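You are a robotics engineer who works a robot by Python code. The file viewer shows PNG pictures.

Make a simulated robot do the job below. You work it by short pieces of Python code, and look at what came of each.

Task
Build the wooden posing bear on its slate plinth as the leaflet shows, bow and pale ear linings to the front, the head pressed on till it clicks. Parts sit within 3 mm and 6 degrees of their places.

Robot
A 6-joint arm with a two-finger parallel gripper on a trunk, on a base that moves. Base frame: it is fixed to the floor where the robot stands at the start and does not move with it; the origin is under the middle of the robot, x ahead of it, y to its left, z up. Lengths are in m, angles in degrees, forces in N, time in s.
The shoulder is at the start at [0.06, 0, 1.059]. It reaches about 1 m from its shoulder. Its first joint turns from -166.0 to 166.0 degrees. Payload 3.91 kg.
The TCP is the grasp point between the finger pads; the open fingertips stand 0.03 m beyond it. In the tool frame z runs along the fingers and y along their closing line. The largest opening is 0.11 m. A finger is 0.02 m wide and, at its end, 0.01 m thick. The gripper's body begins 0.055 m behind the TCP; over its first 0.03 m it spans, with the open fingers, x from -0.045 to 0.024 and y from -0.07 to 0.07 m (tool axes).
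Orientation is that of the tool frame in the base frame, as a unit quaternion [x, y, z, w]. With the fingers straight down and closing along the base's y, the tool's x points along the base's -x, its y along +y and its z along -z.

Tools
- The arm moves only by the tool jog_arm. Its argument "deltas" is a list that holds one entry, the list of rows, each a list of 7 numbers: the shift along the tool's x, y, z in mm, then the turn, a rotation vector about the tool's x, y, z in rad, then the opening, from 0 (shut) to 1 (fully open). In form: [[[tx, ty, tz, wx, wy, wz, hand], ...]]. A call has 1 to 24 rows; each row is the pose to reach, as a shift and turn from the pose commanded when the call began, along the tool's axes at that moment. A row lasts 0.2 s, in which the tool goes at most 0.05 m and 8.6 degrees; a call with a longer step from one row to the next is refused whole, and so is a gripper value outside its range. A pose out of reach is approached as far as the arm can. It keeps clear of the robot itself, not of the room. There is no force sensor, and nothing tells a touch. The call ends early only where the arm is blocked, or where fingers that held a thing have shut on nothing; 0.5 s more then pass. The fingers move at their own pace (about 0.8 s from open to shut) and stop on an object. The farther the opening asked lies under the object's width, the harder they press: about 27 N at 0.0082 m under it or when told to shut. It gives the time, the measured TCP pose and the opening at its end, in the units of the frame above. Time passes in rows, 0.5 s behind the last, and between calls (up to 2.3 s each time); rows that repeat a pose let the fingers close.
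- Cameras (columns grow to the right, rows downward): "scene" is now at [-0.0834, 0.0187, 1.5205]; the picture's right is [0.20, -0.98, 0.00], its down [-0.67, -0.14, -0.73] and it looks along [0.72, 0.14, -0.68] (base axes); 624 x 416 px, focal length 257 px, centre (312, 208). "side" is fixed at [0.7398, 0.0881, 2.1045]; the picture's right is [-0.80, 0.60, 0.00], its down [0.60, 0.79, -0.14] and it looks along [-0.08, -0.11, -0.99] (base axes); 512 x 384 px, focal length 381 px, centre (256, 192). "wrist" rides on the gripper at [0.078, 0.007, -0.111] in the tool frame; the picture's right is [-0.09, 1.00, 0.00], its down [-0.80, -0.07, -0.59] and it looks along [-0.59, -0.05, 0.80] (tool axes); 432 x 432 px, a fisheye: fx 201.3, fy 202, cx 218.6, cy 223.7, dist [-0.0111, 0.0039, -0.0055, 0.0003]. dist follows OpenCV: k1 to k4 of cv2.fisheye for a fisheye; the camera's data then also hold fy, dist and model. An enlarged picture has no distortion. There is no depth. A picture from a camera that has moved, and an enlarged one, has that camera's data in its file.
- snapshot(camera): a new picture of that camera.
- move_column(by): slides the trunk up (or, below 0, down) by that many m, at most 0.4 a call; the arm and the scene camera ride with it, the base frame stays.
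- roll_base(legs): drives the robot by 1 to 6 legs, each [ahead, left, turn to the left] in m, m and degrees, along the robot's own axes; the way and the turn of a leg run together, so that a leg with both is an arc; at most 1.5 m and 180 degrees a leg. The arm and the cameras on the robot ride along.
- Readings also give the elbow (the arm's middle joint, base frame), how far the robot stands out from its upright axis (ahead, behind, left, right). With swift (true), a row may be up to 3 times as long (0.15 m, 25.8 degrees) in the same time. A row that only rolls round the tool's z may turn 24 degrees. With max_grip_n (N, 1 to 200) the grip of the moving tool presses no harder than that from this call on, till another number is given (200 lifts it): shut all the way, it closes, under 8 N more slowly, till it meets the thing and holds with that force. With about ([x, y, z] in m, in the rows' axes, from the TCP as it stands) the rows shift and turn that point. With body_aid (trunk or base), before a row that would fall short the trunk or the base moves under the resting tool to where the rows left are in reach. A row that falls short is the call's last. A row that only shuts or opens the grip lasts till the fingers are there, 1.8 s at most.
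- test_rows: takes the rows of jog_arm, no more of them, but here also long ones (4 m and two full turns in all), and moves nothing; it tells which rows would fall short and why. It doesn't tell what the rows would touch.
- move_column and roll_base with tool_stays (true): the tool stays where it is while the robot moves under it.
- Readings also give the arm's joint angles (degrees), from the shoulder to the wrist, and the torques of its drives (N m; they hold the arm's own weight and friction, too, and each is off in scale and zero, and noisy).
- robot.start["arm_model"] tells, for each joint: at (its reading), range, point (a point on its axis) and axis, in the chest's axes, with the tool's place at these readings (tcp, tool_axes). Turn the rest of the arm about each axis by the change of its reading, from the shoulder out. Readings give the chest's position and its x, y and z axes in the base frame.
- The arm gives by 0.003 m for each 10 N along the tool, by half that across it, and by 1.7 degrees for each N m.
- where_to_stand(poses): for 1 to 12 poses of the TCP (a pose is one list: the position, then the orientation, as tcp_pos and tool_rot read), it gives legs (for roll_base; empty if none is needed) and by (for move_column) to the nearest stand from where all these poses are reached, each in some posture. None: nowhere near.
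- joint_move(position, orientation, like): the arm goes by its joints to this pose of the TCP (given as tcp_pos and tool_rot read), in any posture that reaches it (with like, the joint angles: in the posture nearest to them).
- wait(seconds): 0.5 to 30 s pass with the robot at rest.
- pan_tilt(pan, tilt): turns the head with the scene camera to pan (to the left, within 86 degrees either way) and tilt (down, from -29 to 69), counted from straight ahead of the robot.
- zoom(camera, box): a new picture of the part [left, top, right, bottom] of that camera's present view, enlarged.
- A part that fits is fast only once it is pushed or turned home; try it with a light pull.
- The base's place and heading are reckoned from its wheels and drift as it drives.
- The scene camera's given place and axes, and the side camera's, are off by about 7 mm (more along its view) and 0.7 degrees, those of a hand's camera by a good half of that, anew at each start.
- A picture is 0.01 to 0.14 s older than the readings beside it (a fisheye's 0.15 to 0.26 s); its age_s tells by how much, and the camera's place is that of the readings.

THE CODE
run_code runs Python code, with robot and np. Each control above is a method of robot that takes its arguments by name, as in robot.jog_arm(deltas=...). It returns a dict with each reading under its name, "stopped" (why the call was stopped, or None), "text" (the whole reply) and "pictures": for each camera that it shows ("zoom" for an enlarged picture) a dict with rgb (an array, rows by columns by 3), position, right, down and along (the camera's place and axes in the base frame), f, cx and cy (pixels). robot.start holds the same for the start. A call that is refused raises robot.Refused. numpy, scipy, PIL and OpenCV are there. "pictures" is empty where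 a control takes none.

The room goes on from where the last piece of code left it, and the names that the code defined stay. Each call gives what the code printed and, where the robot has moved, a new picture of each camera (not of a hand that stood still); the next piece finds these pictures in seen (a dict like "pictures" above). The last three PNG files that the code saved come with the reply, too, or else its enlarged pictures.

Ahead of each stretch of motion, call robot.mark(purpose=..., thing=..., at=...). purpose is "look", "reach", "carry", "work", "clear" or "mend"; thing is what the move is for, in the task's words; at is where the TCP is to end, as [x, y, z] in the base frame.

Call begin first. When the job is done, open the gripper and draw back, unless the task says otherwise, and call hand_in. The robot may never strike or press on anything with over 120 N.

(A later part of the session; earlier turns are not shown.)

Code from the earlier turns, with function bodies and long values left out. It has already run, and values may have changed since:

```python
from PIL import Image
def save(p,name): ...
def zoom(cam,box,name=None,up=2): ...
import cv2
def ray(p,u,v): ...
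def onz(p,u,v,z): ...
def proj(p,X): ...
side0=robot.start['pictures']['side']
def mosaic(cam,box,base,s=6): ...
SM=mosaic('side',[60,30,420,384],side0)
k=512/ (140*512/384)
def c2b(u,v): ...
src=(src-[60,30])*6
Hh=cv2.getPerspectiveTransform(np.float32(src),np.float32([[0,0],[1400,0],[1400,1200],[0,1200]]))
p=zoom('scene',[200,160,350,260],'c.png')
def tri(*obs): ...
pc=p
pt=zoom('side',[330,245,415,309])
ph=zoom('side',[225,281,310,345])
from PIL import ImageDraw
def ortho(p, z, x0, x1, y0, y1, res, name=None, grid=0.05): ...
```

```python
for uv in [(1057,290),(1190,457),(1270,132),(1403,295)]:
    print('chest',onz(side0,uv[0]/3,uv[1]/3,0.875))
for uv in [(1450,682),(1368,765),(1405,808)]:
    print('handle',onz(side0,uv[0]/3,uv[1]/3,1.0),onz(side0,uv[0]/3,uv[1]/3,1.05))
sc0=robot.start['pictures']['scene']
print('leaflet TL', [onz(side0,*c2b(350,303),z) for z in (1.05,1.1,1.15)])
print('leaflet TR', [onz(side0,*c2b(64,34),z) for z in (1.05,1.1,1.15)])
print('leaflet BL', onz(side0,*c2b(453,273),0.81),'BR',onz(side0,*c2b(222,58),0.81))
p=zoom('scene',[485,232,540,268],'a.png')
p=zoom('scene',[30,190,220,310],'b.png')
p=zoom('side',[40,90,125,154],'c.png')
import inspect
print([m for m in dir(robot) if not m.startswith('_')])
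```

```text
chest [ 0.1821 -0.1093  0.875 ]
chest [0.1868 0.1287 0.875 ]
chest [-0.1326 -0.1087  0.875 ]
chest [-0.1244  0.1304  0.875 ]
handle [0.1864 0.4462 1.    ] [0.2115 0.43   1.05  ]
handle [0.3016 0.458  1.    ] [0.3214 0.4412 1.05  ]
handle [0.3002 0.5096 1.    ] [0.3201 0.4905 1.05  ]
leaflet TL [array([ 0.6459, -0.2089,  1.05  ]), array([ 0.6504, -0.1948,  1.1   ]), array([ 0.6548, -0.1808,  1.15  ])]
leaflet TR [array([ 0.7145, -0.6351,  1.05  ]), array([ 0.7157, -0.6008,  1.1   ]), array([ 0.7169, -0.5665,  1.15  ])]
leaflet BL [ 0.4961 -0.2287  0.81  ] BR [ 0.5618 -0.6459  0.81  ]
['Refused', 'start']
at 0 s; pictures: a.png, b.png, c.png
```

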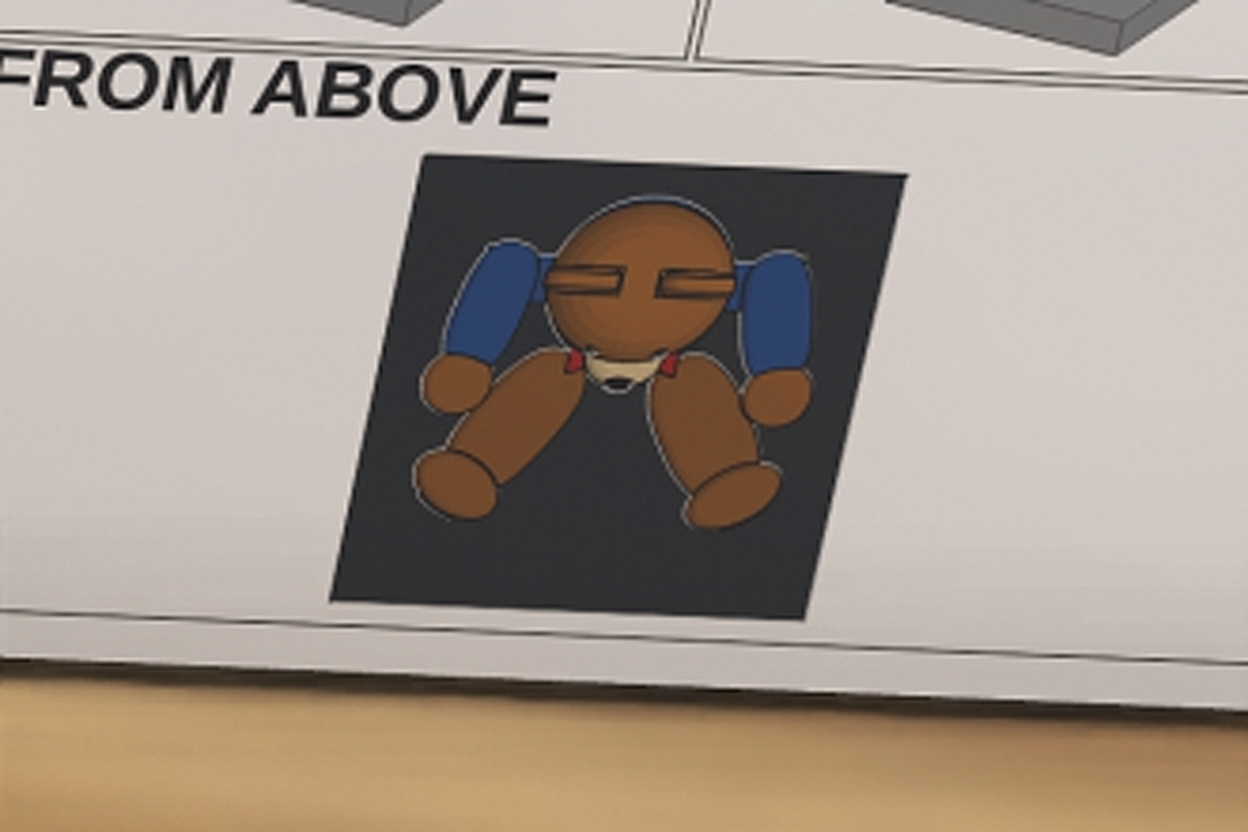

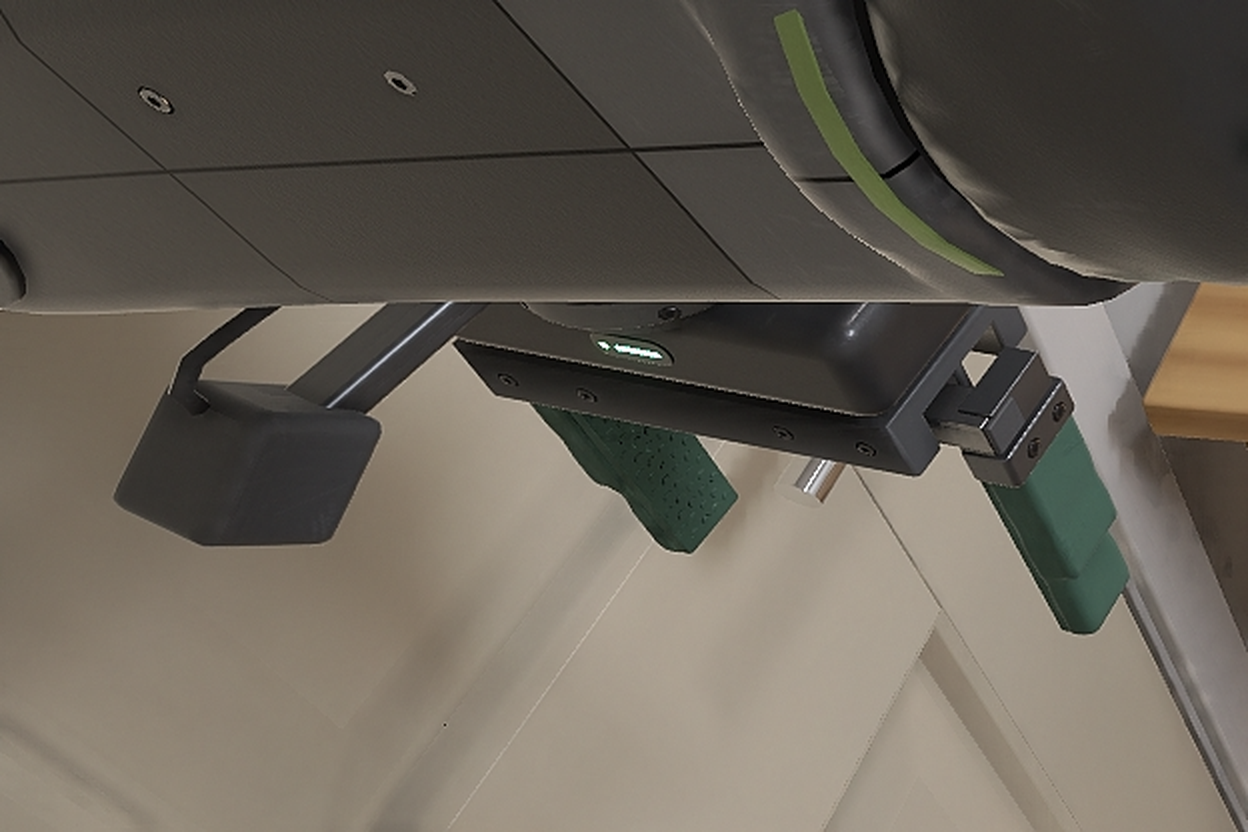

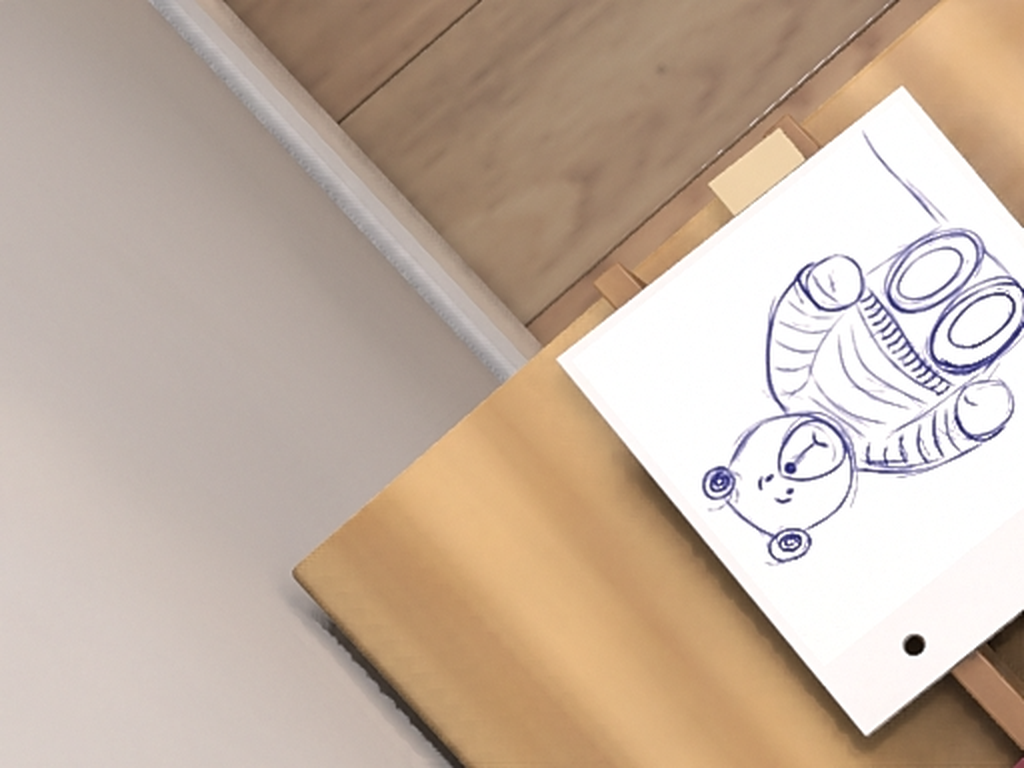

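```python
from scipy.spatial.transform import Rotation as Rot, Slerp
R0=Rot.from_quat([0,1,0,0])
def ori(psi,tilt=0,roll=0):
    # psi: heading in which the hand camera looks; tilt>0: fingers point forward along psi
    return Rot.from_euler('z',psi,degrees=True)*Rot.from_euler('x',roll,degrees=True)*Rot.from_euler('y',-tilt,degrees=True)*R0
S={'r':robot.start,'g':1.0}
def pose():
    r=S['r']; return np.array(r['tcp_pos'],float),Rot.from_quat(r['tool_rot'])
def plan(wps,blend=0.04,vmax=0.047,wmax=8.0,acc=0.016,start=None):
    # wps: list of (pos, rot or None, opening in m or None)
    p0,r0=start or pose()
    P=[p0];Q=[r0];G=[S['g']]
    for w in wps:
        P.append(np.array(w[0],float));Q.append(w[1] if len(w)>1 and w[1] is not None else Q[-1]);G.append(w[2]/0.11 if len(w)>2 and w[2] is not None else G[-1])
    P=np.array(P);n=len(P)-1;L=np.maximum(np.linalg.norm(np.diff(P,axis=0),axis=1),1e-6)
    u=np.linspace(0,n,400*n+1)
    X=np.stack([np.interp(u,range(n+1),P[:,i]) for i in range(3)],-1)
    for i in range(1,n):
        b=blend[i-1] if hasattr(blend,'__len__') else blend
        a1=min(b/L[i-1],0.5);a2=min(b/L[i],0.5)
        if b<=0: continue
        m=(u>i-a1)&(u<i+a2);t=np.where(u[m]<i,0.5*(u[m]-i+a1)/a1,0.5+0.5*(u[m]-i)/a2)[:,None]
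        A=P[i]+(P[i-1]-P[i])*a1;B=P[i]+(P[i+1]-P[i])*a2
        X[m]=(1-t)**2*A+2*t*(1-t)*P[i]+t**2*B
    sl=Slerp(range(n+1),Rot.concatenate(Q));RR=sl(u)
    ds=np.maximum(np.linalg.norm(np.diff(X,axis=0),axis=1),np.degrees((RR[1:]*RR[:-1].inv()).magnitude())*vmax/wmax)+1e-9
    s=np.r_[0,np.cumsum(ds)];T=s[-1]
    for N in range(1,200):
        k=np.arange(N);v=np.minimum(vmax,acc*np.minimum(k+0.7,(N-k-0.5)*0.8))
        if v.sum()>=T:break
    sk=np.cumsum(v)*T/v.sum();uk=np.clip(np.interp(sk,s,u),0,n)
    return [(np.array([np.interp(a,u,X[:,i]) for i in range(3)]),sl(a),float(np.interp(a,range(n+1),G))) for a in uk]
def rows_of(path,start=None):
    p0,r0=start or pose()
    return [[*map(float,r0.inv().apply(p-p0)*1000),*map(float,(r0.inv()*q).as_rotvec()),float(np.clip(g,0,1))] for p,q,g in path]
def show(r):
    q=Rot.from_quat(r['tool_rot']);e=(q*R0.inv()).as_euler('ZXY',degrees=True)
    print('t',r['clock'],'tcp',r['tcp_pos'],'psi %.2f roll %.2f tilt %.2f'%(e[0],e[1],-e[2]),'w',r['width'],'stopped',r['stopped'],'\n  J',r['joint angles'],'T',r['joint torques'],'chest',r['chest position'])
def run(path,**kw):
    st=pose()
    for i in range(0,len(path),24):
        r=robot.jog_arm(deltas=[rows_of(path[i:i+24],st)],**kw)
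        last=path[min(i+23,len(path)-1)];st=(last[0],last[1]);S['r']=r;S['g']=last[2]
        if r['stopped']:print(r['text']);break
    show(r);return r
def test(path):
    k=max(1,int(np.ceil(len(path)/24)));pp=path[::-1][::k][::-1]
    print(len(path),'rows;',robot.test_rows(deltas=[rows_of(pp)])['text'])
path=plan([([0.38,0.21,1.12],ori(3)),([0.64,-0.03,1.04],ori(8))],blend=0.15)
test(path)
# leaflet top view rectified: 150 mm plinth, 6 px per mm
p=zoom('scene',[485,232,540,268]);
Hh=cv2.getPerspectiveTransform(np.float32([[424,154],[909,174],[805,621],[329,601]])/2-0.25,np.float32([[50,50],[950,50],[950,950],[50,950]]))
I=Image.fromarray(cv2.warpPerspective(p['rgb'],Hh,(1000,1000),flags=cv2.INTER_CUBIC));D=ImageDraw.Draw(I,'RGBA')
for i in range(16):
    D.line([50+60*i,0,50+60*i,1000],fill=(0,255,255,50));D.line([0,50+60*i,1000,50+60*i],fill=(0,255,255,50))
I.save('a.png')
ortho(SM,0.83,0.76,0.95,-0.265,-0.075,0.0002,'b.png',0.02);
```

```text
17 rows; every row is in reach
at 0 s; pictures: scene, wrist, side, a.png, b.png
```

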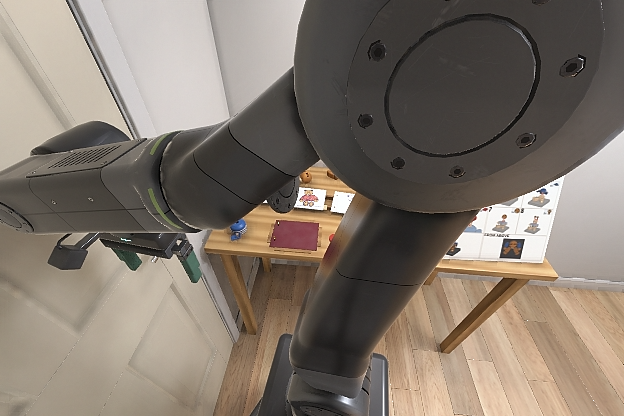

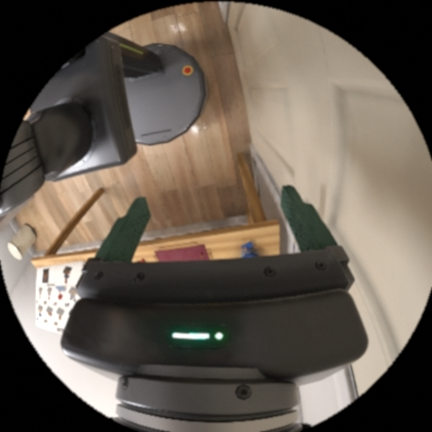

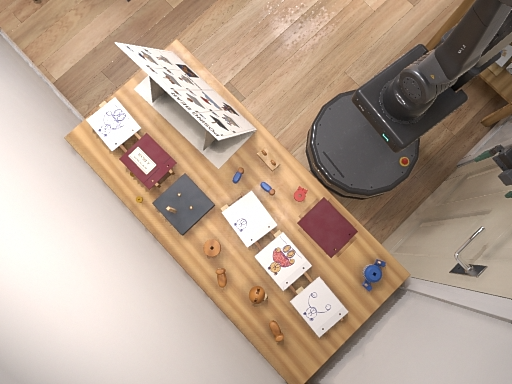

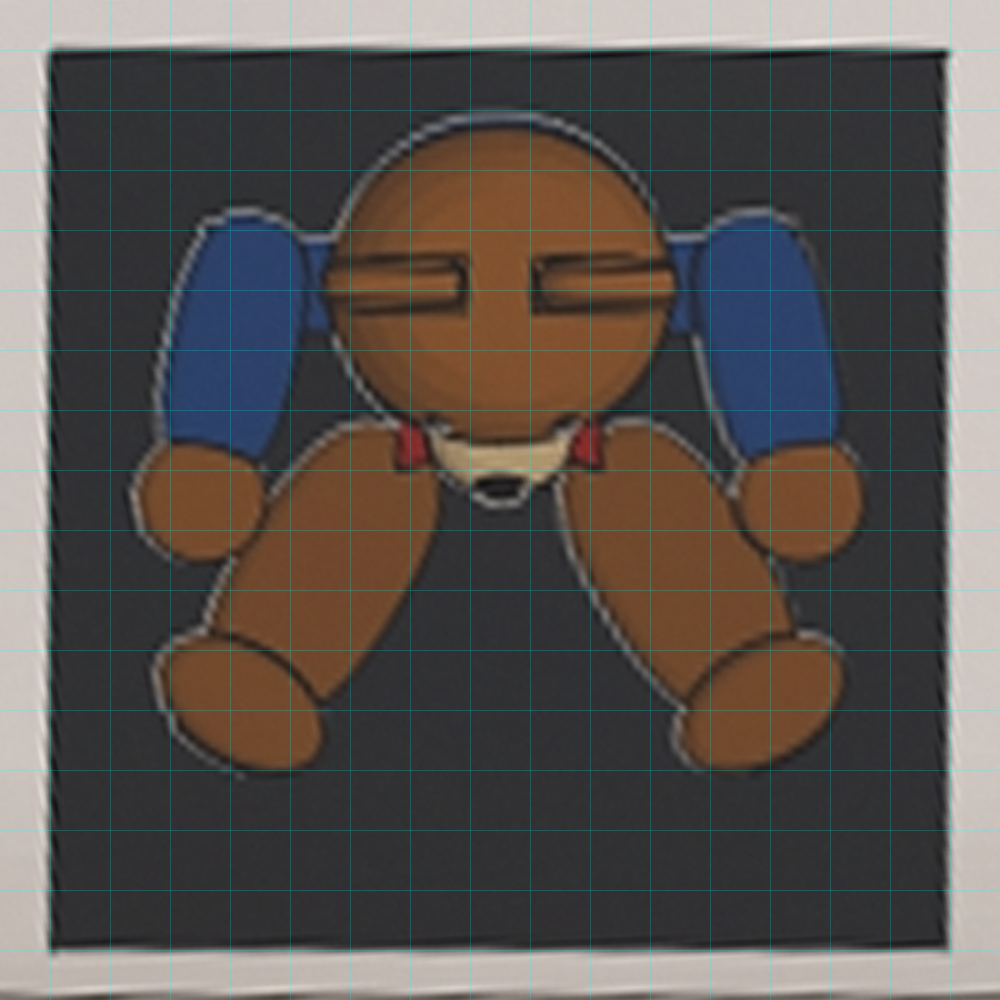

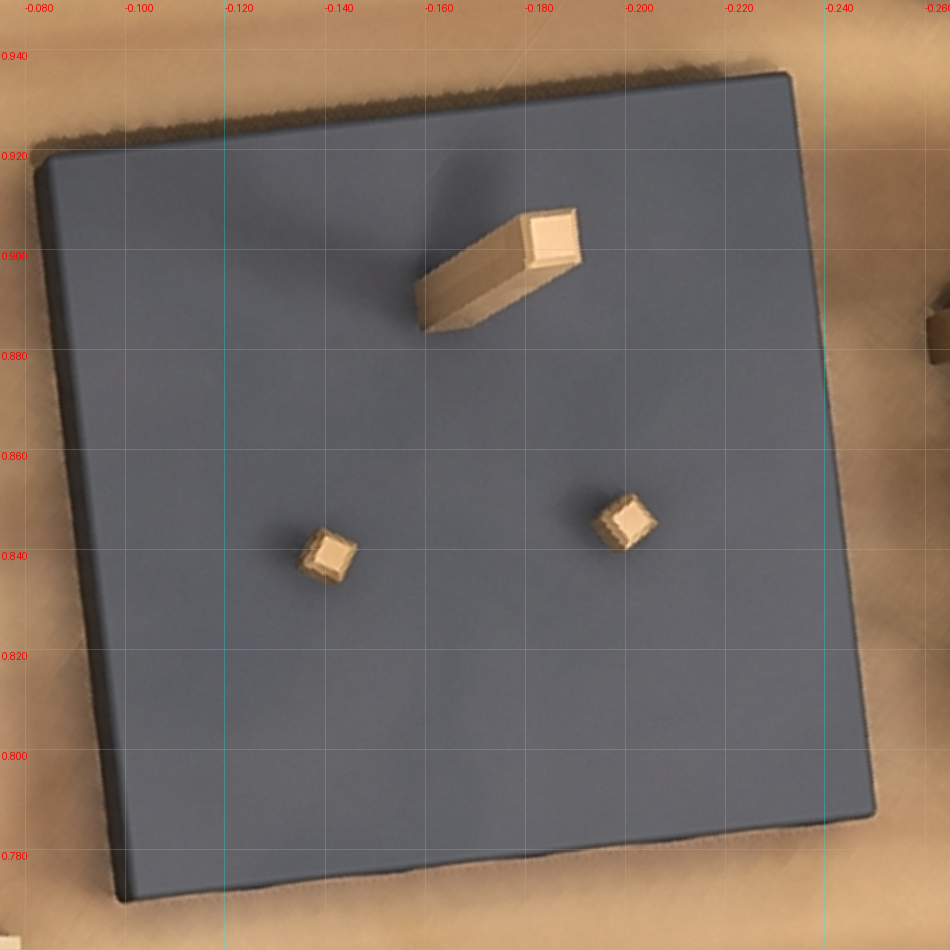

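```python
robot.mark(purpose='reach',thing='hips of the bear',at=[0.64,-0.03,1.04])
r=run(plan([([0.38,0.21,1.12],ori(3)),([0.64,-0.03,1.04],ori(8),0.08)],blend=0.15))
# arc that ends at (0.15,-0.03), heading 35
th=np.radians(35);A=np.array([[np.sin(th),-(1-np.cos(th))],[1-np.cos(th),np.sin(th)]])/th
leg=np.linalg.solve(A,[0.15,-0.03]);print(leg)
print(r['text'])
```

```text
t 4.6 tcp [0.6399, -0.0319, 1.0386] psi 8.15 roll 0.01 tilt -0.11 w 0.0787 stopped None 
  J [-3.3, 42.3, 0.0, 67.0, 0.0, 70.7, -4.9] T [-0.57, -16.87, 0.36, -10.83, -0.69, -0.01, 0.06] chest [0.002, -0.0007, 1.0579]
[ 0.1361 -0.0749]
clock: 4.6
tcp_pos: [0.6399, -0.0319, 1.0386]
tool_rot: [-0.071, 0.997, 0.0, -0.001]
width: 0.0787
joint angles: [-3.3, 42.3, 0.0, 67.0, 0.0, 70.7, -4.9]
joint torques: [-0.57, -16.87, 0.36, -10.83, -0.69, -0.01, 0.06]
elbow: [0.313, 0.0181, 1.4109]
joints allow a turn about the tool's z of: [170.0, -160.0]
trunk travel left (down, up): [-0.474, 0.066]
robot x, y, heading: [-0.0007, 0.0, 0.0]
stands out: [0.687, 0.28, 0.28, 0.28]
chest position: [0.002, -0.0007, 1.0579]
chest axes: [[1.0, 0.0, -0.0015], [0.0, 1.0, 0.0], [0.0015, 0.0, 1.0]]
head pan, tilt: [11.5, 42.9]
at 5 s; pictures: scene, wrist, side
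```

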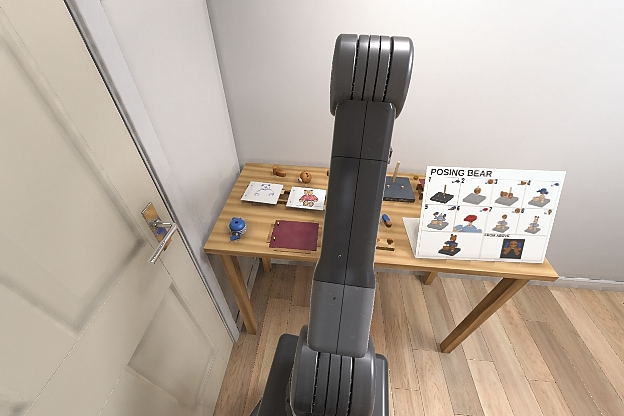

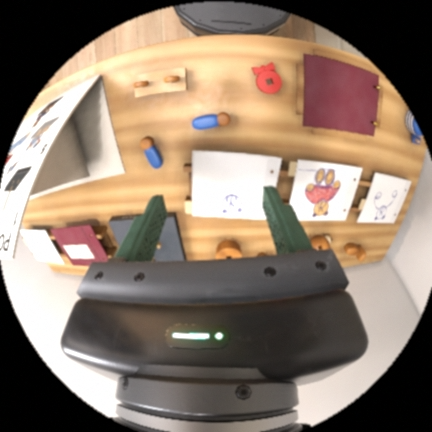

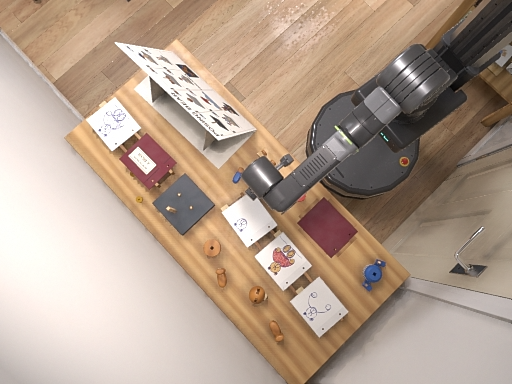

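```python
LM=mosaic('scene',[420,160,570,266],seen['scene'])
Image.fromarray(LM['rgb']).resize((1800,1272),Image.LANCZOS).save('a.png')
p=zoom('scene',[360,200,450,260],'b.png')
p=zoom('scene',[360,150,450,210],'c.png')
```

```text
at 5 s; pictures: a.png, b.png, c.png
```

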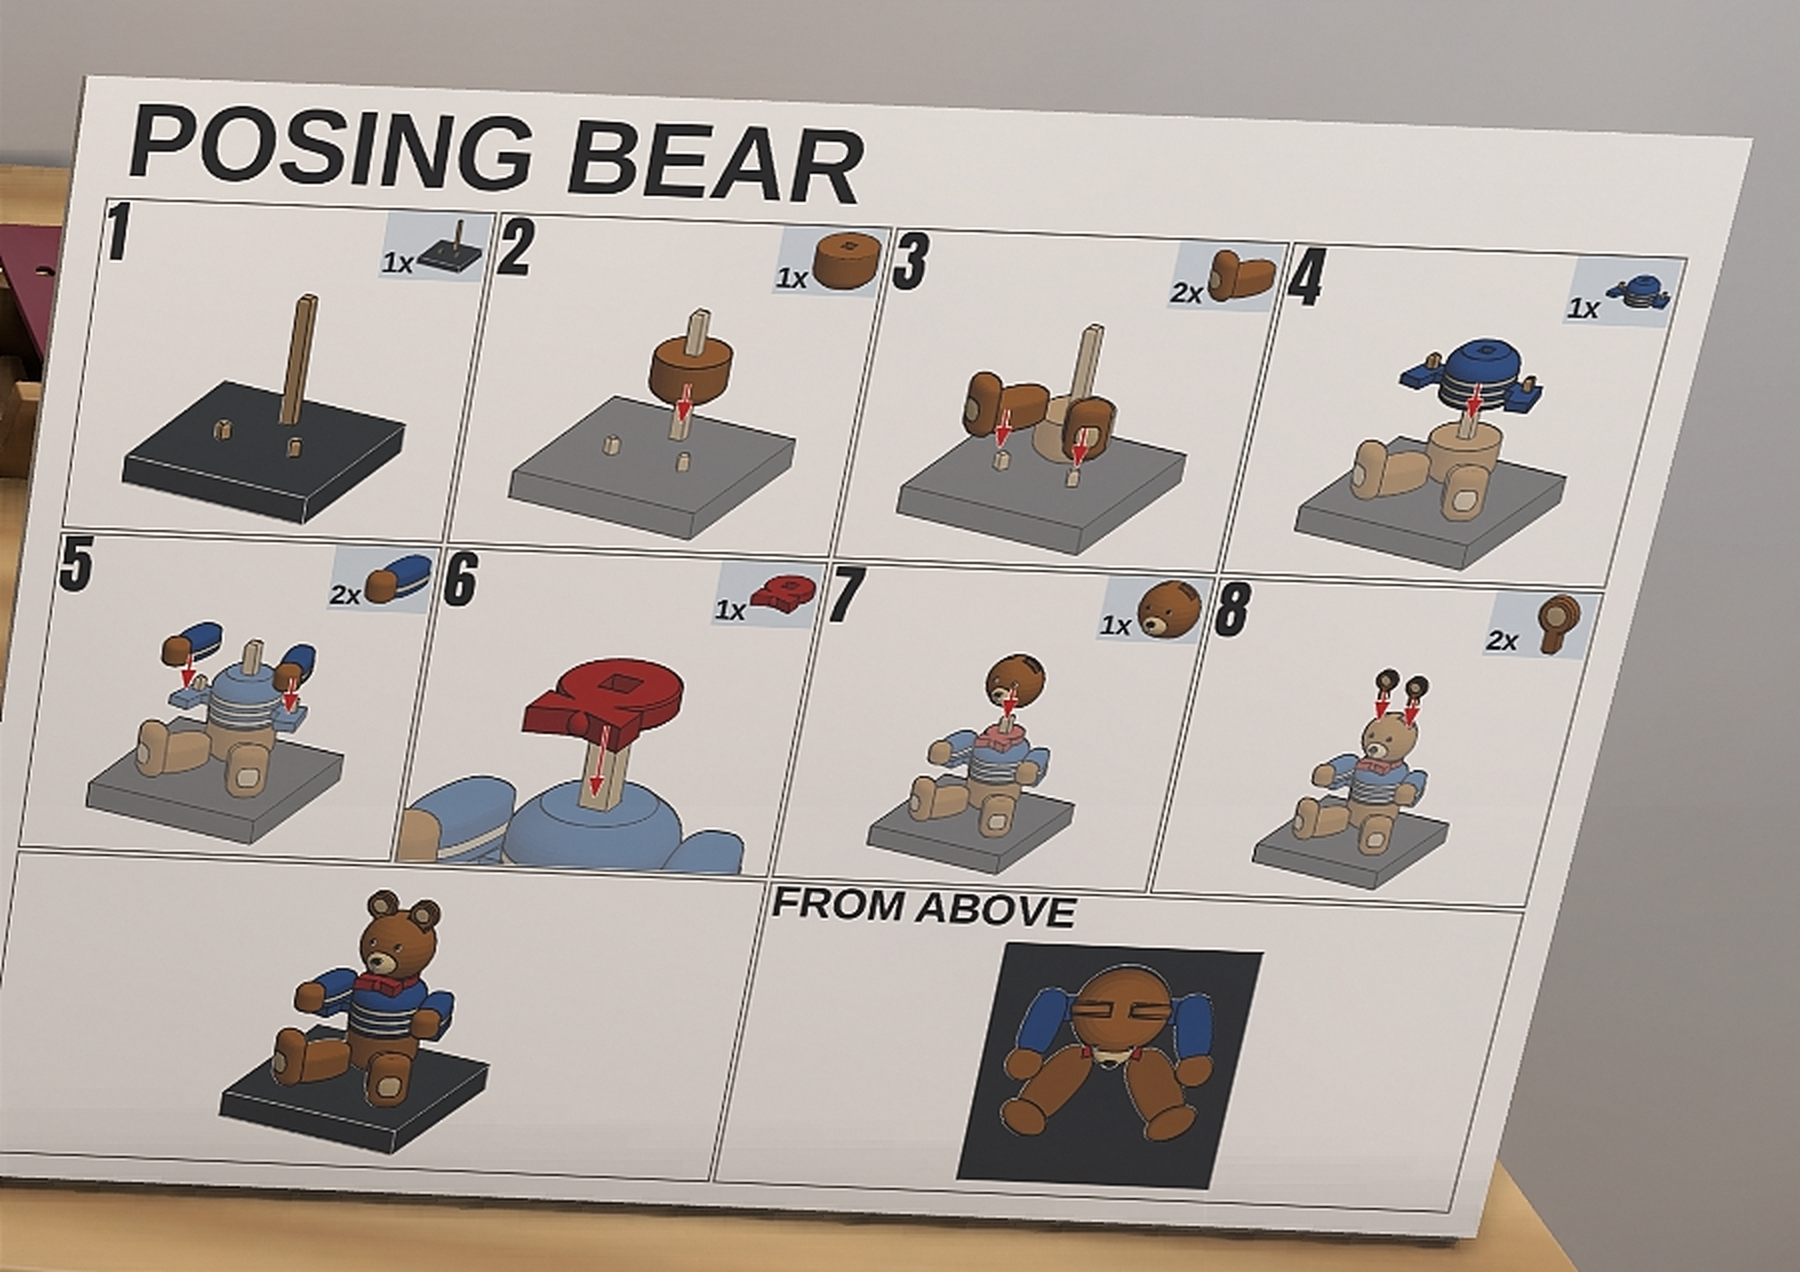

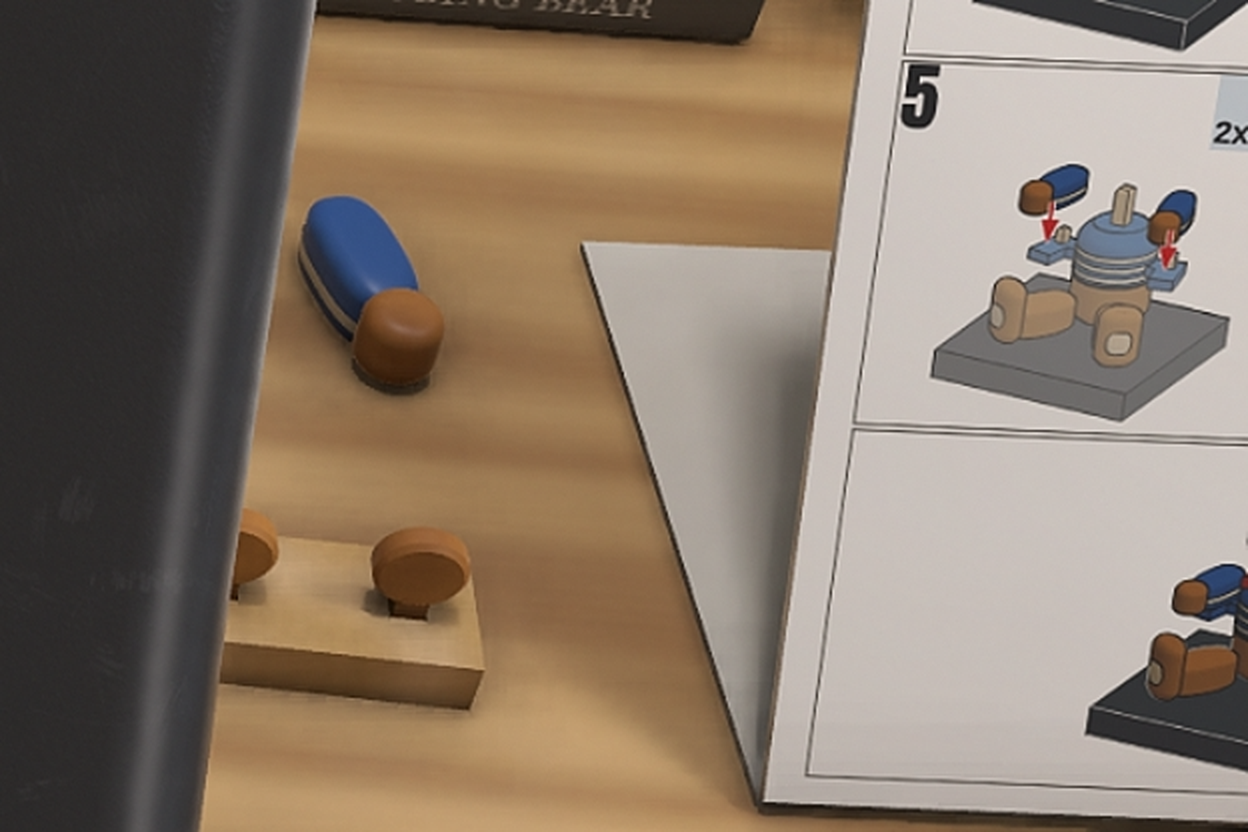

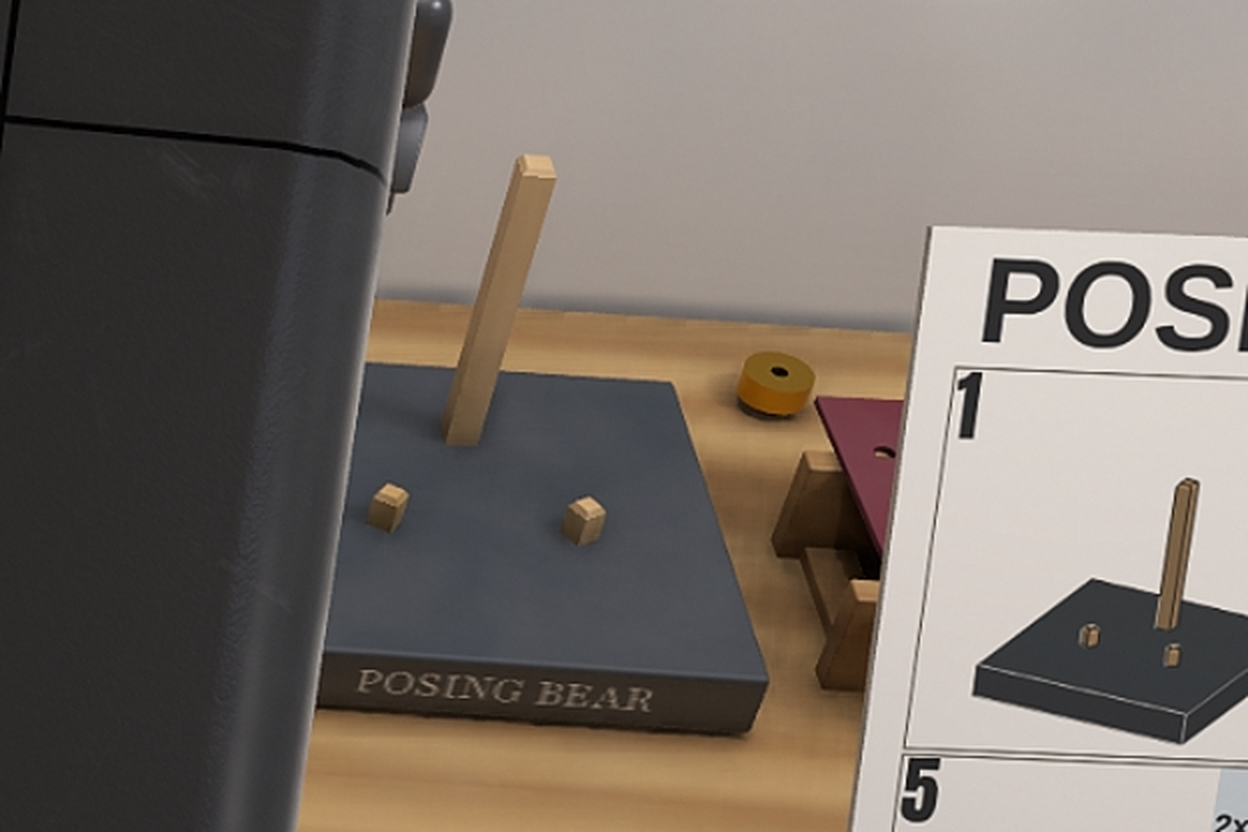

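```python
p=zoom('wrist',[124,45,196,117],'a.png');print({a:b for a,b in p.items() if a!='rgb'})
p=zoom('wrist',[175,85,247,157],'b.png');print({a:b for a,b in p.items() if a!='rgb'})
p=zoom('wrist',[115,115,187,187],'c.png');print({a:b for a,b in p.items() if a!='rgb'})
print({a:b for a,b in seen['wrist'].items() if a!='rgb'}); print(S['r']['tool_rot'])
```

```text
{'position': array([ 0.5614, -0.0358,  1.1505]), 'right': array([-0.0529,  0.9986,  0.0007]), 'down': array([0.8033, 0.0422, 0.594 ]), 'along': array([ 0.5932,  0.032 , -0.8044]), 'f': 519.1, 'cx': 444.2, 'cy': 737.3, 'age_s': 0.195}
{'position': array([ 0.5614, -0.0358,  1.1505]), 'right': array([-0.0529,  0.9986,  0.0007]), 'down': array([0.8033, 0.0422, 0.594 ]), 'along': array([ 0.5932,  0.032 , -0.8044]), 'f': 864.9, 'cx': 256.9, 'cy': 728.7, 'age_s': 0.195}
{'position': array([ 0.5614, -0.0358,  1.1505]), 'right': array([-0.0529,  0.9986,  0.0007]), 'down': array([0.8033, 0.0422, 0.594 ]), 'along': array([ 0.5932,  0.032 , -0.8044]), 'f': 888.1, 'cx': 572.4, 'cy': 596.1, 'age_s': 0.195}
{'position': array([ 0.5614, -0.0358,  1.1505]), 'right': array([-0.0529,  0.9986,  0.0007]), 'down': array([0.8033, 0.0422, 0.594 ]), 'along': array([ 0.5932,  0.032 , -0.8044]), 'f': 201.3, 'cx': 218.6, 'cy': 223.7, 'fy': 202.0, 'dist': array([-0.0111,  0.0039, -0.0055,  0.0003]), 'model': 'fisheye', 'age_s': 0.195}
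[-0.071, 0.997, 0.0, -0.001]
at 5 s; pictures: a.png, b.png, c.png
```

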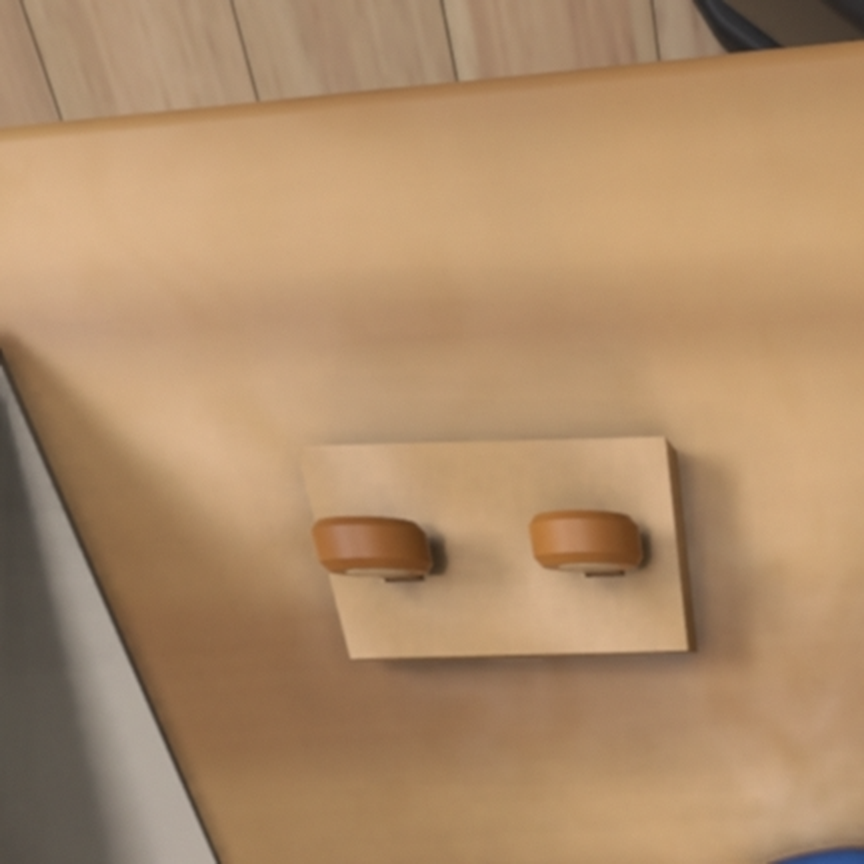

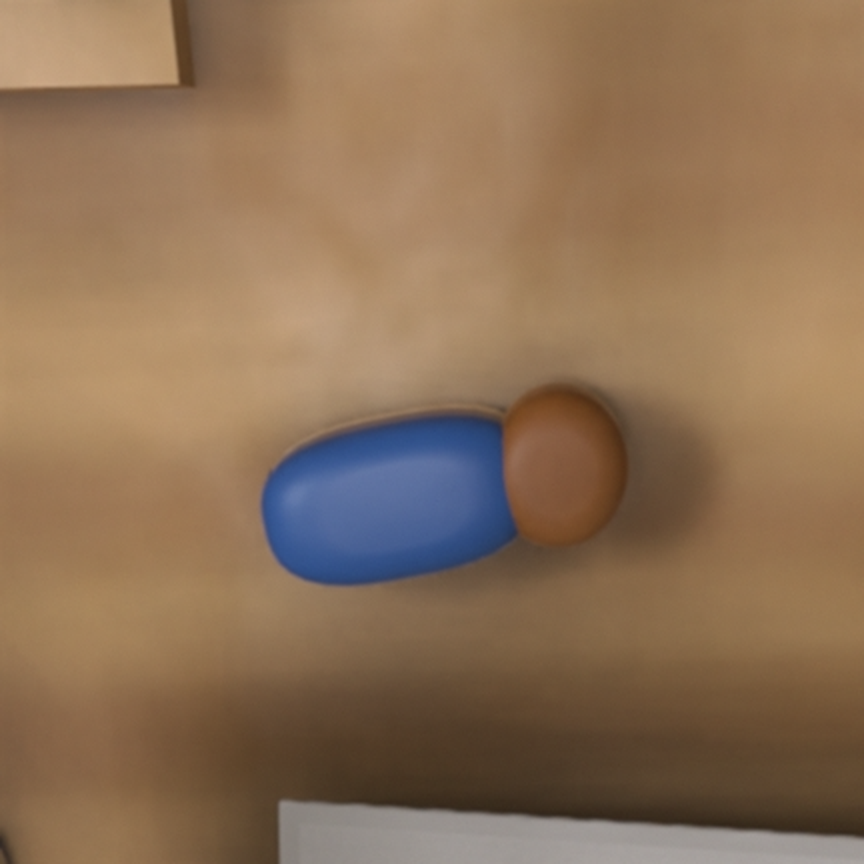

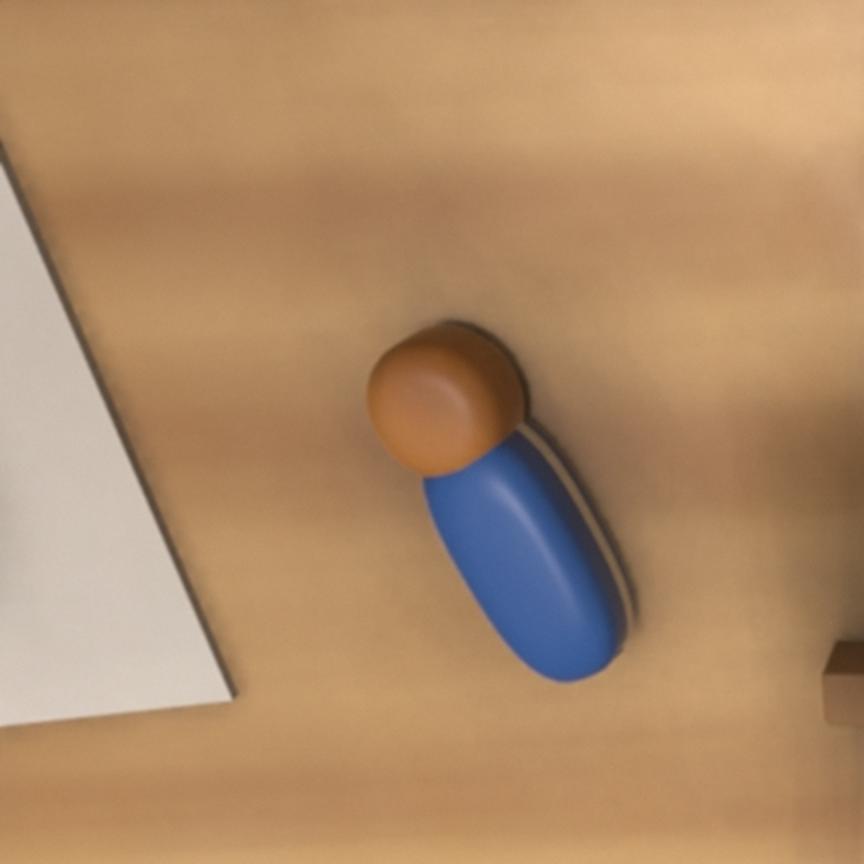

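```python
import time
V={}
def wmosaic(s=5,boxes=None):
    base=robot.snapshot(camera='wrist');S['r']=base if 'tcp_pos' in base else S['r'];b=base['pictures']['wrist']
    q={k:v for k,v in b.items() if k!='rgb'};N=432*s
    q.update(f=201.5*s,fy=201.5*s,cx=N/2,cy=N/2,dist=np.zeros(4))
    if 'dirs' not in S:
        u,v=np.meshgrid(np.arange(N)+0.5-N/2,np.arange(int(N*0.72))+0.5-N/2);rr=np.hypot(u,v);th=rr/q['f']
        S['dirs']=np.stack([np.sin(th)*u/rr,np.sin(th)*v/rr,np.cos(th)],-1).astype(np.float32)
        e=dict(b,position=np.zeros(3),right=np.eye(3)[0],down=np.eye(3)[1],along=np.eye(3)[2])
        S['uv0']=proj(e,S['dirs']).astype(np.float32)
        z=np.maximum(S['dirs'][...,2],1e-3);S['xy']=(S['dirs'][...,0]/z,S['dirs'][...,1]/z)
    uv=S['uv0'];out=cv2.remap(b['rgb'],uv[...,0],uv[...,1],cv2.INTER_LINEAR);x,y=S['xy']
    if boxes is None:
        boxes=[(l,t) for t in range(20,290,45) for l in range(36,390,45) if np.hypot(l+22-218,t+22-224)<190]
    for l,t in boxes:
        try:p=zoom('wrist',[l-6,t-6,l+51,t+51])
        except Exception as e: print(e);continue
        ys=slice(max(0,(t-25)*s),(t+60)*s);xs=slice(max(0,(l-20)*s),(l+65)*s)
        mu=x[ys,xs]*p['f']+p['cx']-0.5;mv=y[ys,xs]*p['f']+p['cy']-0.5;w=uv[ys,xs]
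        m=(mu>1)&(mu<430)&(mv>1)&(mv<430)&(w[...,0]>=l-1)&(w[...,0]<l+51)&(w[...,1]>=t-1)&(w[...,1]<t+51)
        out[ys,xs][m]=cv2.remap(p['rgb'],mu.astype(np.float32),mv.astype(np.float32),cv2.INTER_CUBIC)[m]
    q['rgb']=out;q['cam']='wrist';q['tcp']=np.array(S['r']['tcp_pos']);q['rot']=S['r']['tool_rot'];q['width']=S['r']['width']
    return q
t=time.time();V['w0']=wmosaic();print(time.time()-t)
Image.fromarray(V['w0']['rgb']).save('a.png')
robot.mark(purpose='reach',thing='hips of the bear',at=[0.64,-0.03,1.04])
r=robot.roll_base(legs=[[float(leg[0]),float(leg[1]),35]],tool_stays=True);S['r']=r;print(r['text'])
r=robot.pan_tilt(pan=-35,tilt=42);S['r']=r;show(r)
```

```text
14.576309442520142
clock: 10.1
tcp_pos: [0.64, -0.0379, 1.0409]
tool_rot: [-0.065, 0.998, 0.0, -0.001]
width: 0.0787
joint angles: [31.2, 26.6, 0.0, 92.9, -0.1, 60.5, -4.3]
joint torques: [-0.47, -11.32, 0.29, -10.05, -0.67, 0.02, 0.01]
elbow: [0.3481, 0.01, 1.4674]
trunk travel left (down, up): [-0.474, 0.066]
robot x, y, heading: [0.1476, -0.0306, 34.3]
stands out: [0.49, 0.28, 0.28, 0.344]
chest position: [0.1515, -0.0299, 1.0599]
chest axes: [[0.8255, 0.5644, -0.0005], [-0.5644, 0.8255, 0.0007], [0.0008, -0.0003, 1.0]]
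head pan, tilt: [11.5, 42.9]
t 11.6 tcp [0.6402, -0.038, 1.0408] psi 7.45 roll 0.01 tilt -0.11 w 0.0787 stopped None 
  J [31.2, 26.6, 0.0, 92.9, -0.1, 60.5, -4.3] T [0.08, -11.47, 0.59, -9.72, -0.66, 0.05, 0.02] chest [0.1516, -0.0299, 1.0599]
at 12 s; pictures: scene, wrist, side
```

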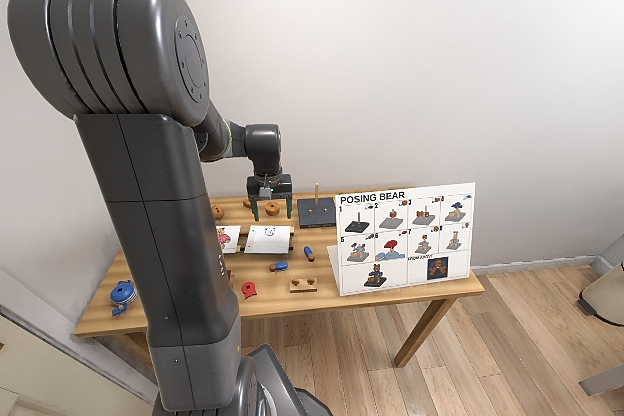

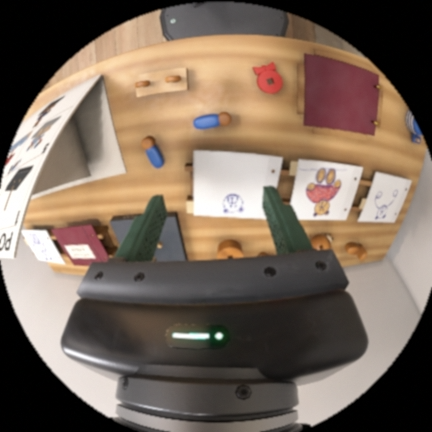

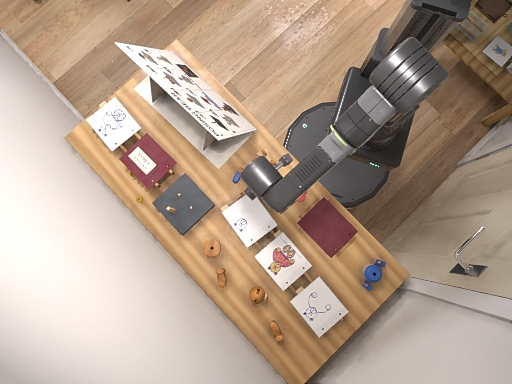

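```python
V['w1']=wmosaic()
def smosaic(box=(230,150,434,284)):
    b=robot.snapshot(camera='scene')['pictures']['scene'];q=mosaic('scene',list(box),b);q['cam']='scene';return q
V['s1']=smosaic((208,160,412,312))
SM['cam']='side';V['side']=SM
Image.fromarray(V['w1']['rgb']).save('a.png');Image.fromarray(V['s1']['rgb']).save('b.png')
p=zoom('scene',[75,260,179,329],'c.png');V['s1t']=dict(p,cam='scene')
```

```text
at 12 s; pictures: b.png, c.png
```

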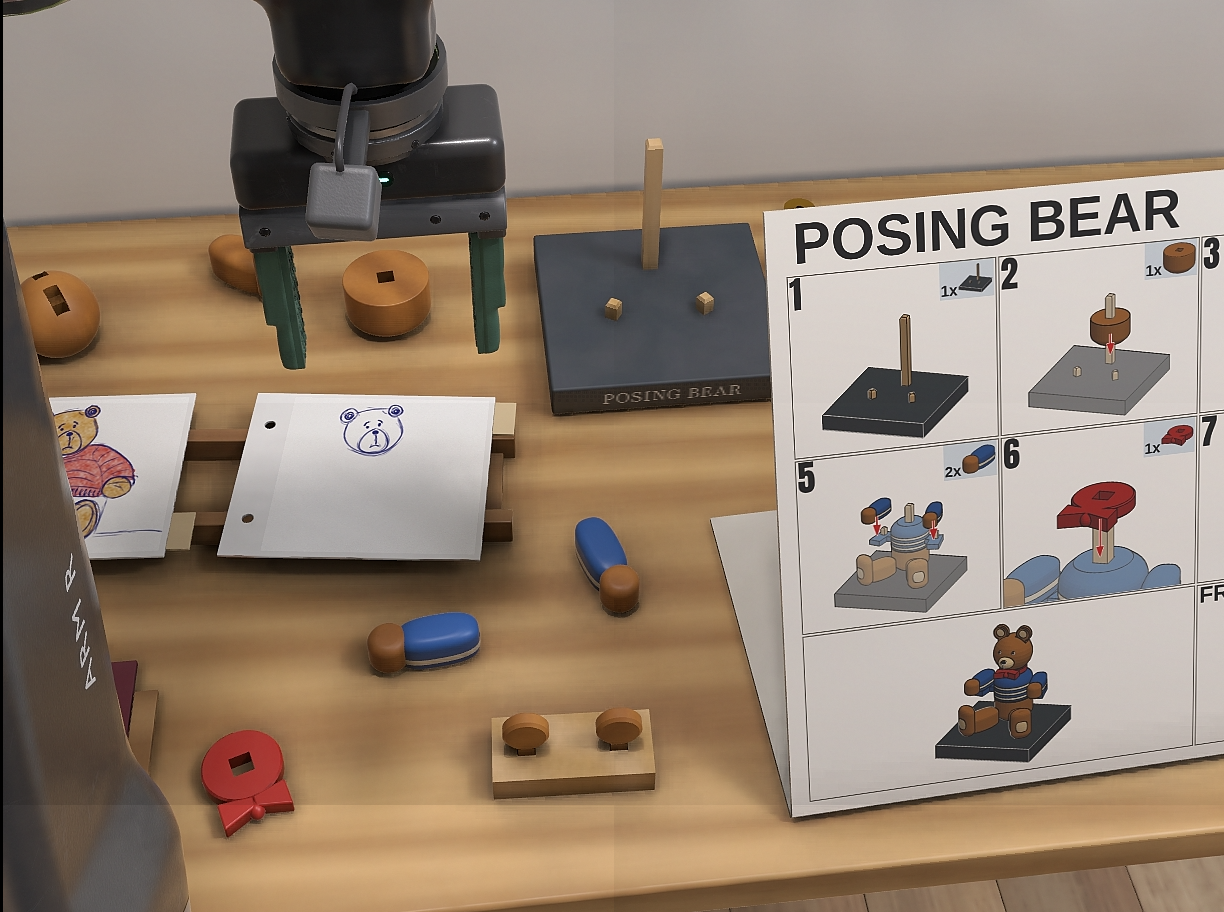

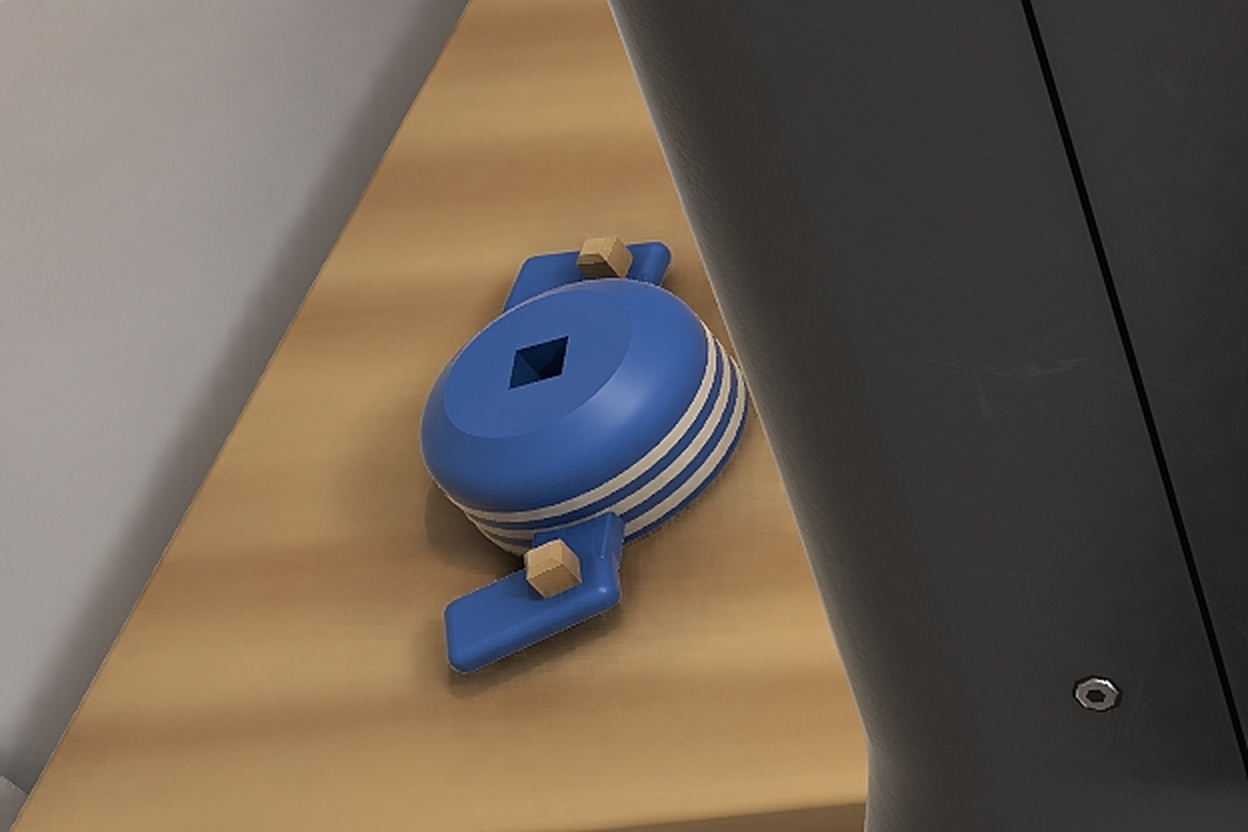

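```python
Image.fromarray(V['w1']['rgb'][200:1400,400:1900]).save('a.png')
LT=[zoom('scene',[412,250,466,286]) for i in range(3)]
Image.fromarray(LT[0]['rgb']).resize((1248,832),Image.LANCZOS).save('b.png')
```

```text
at 12 s; pictures: a.png, b.png
```

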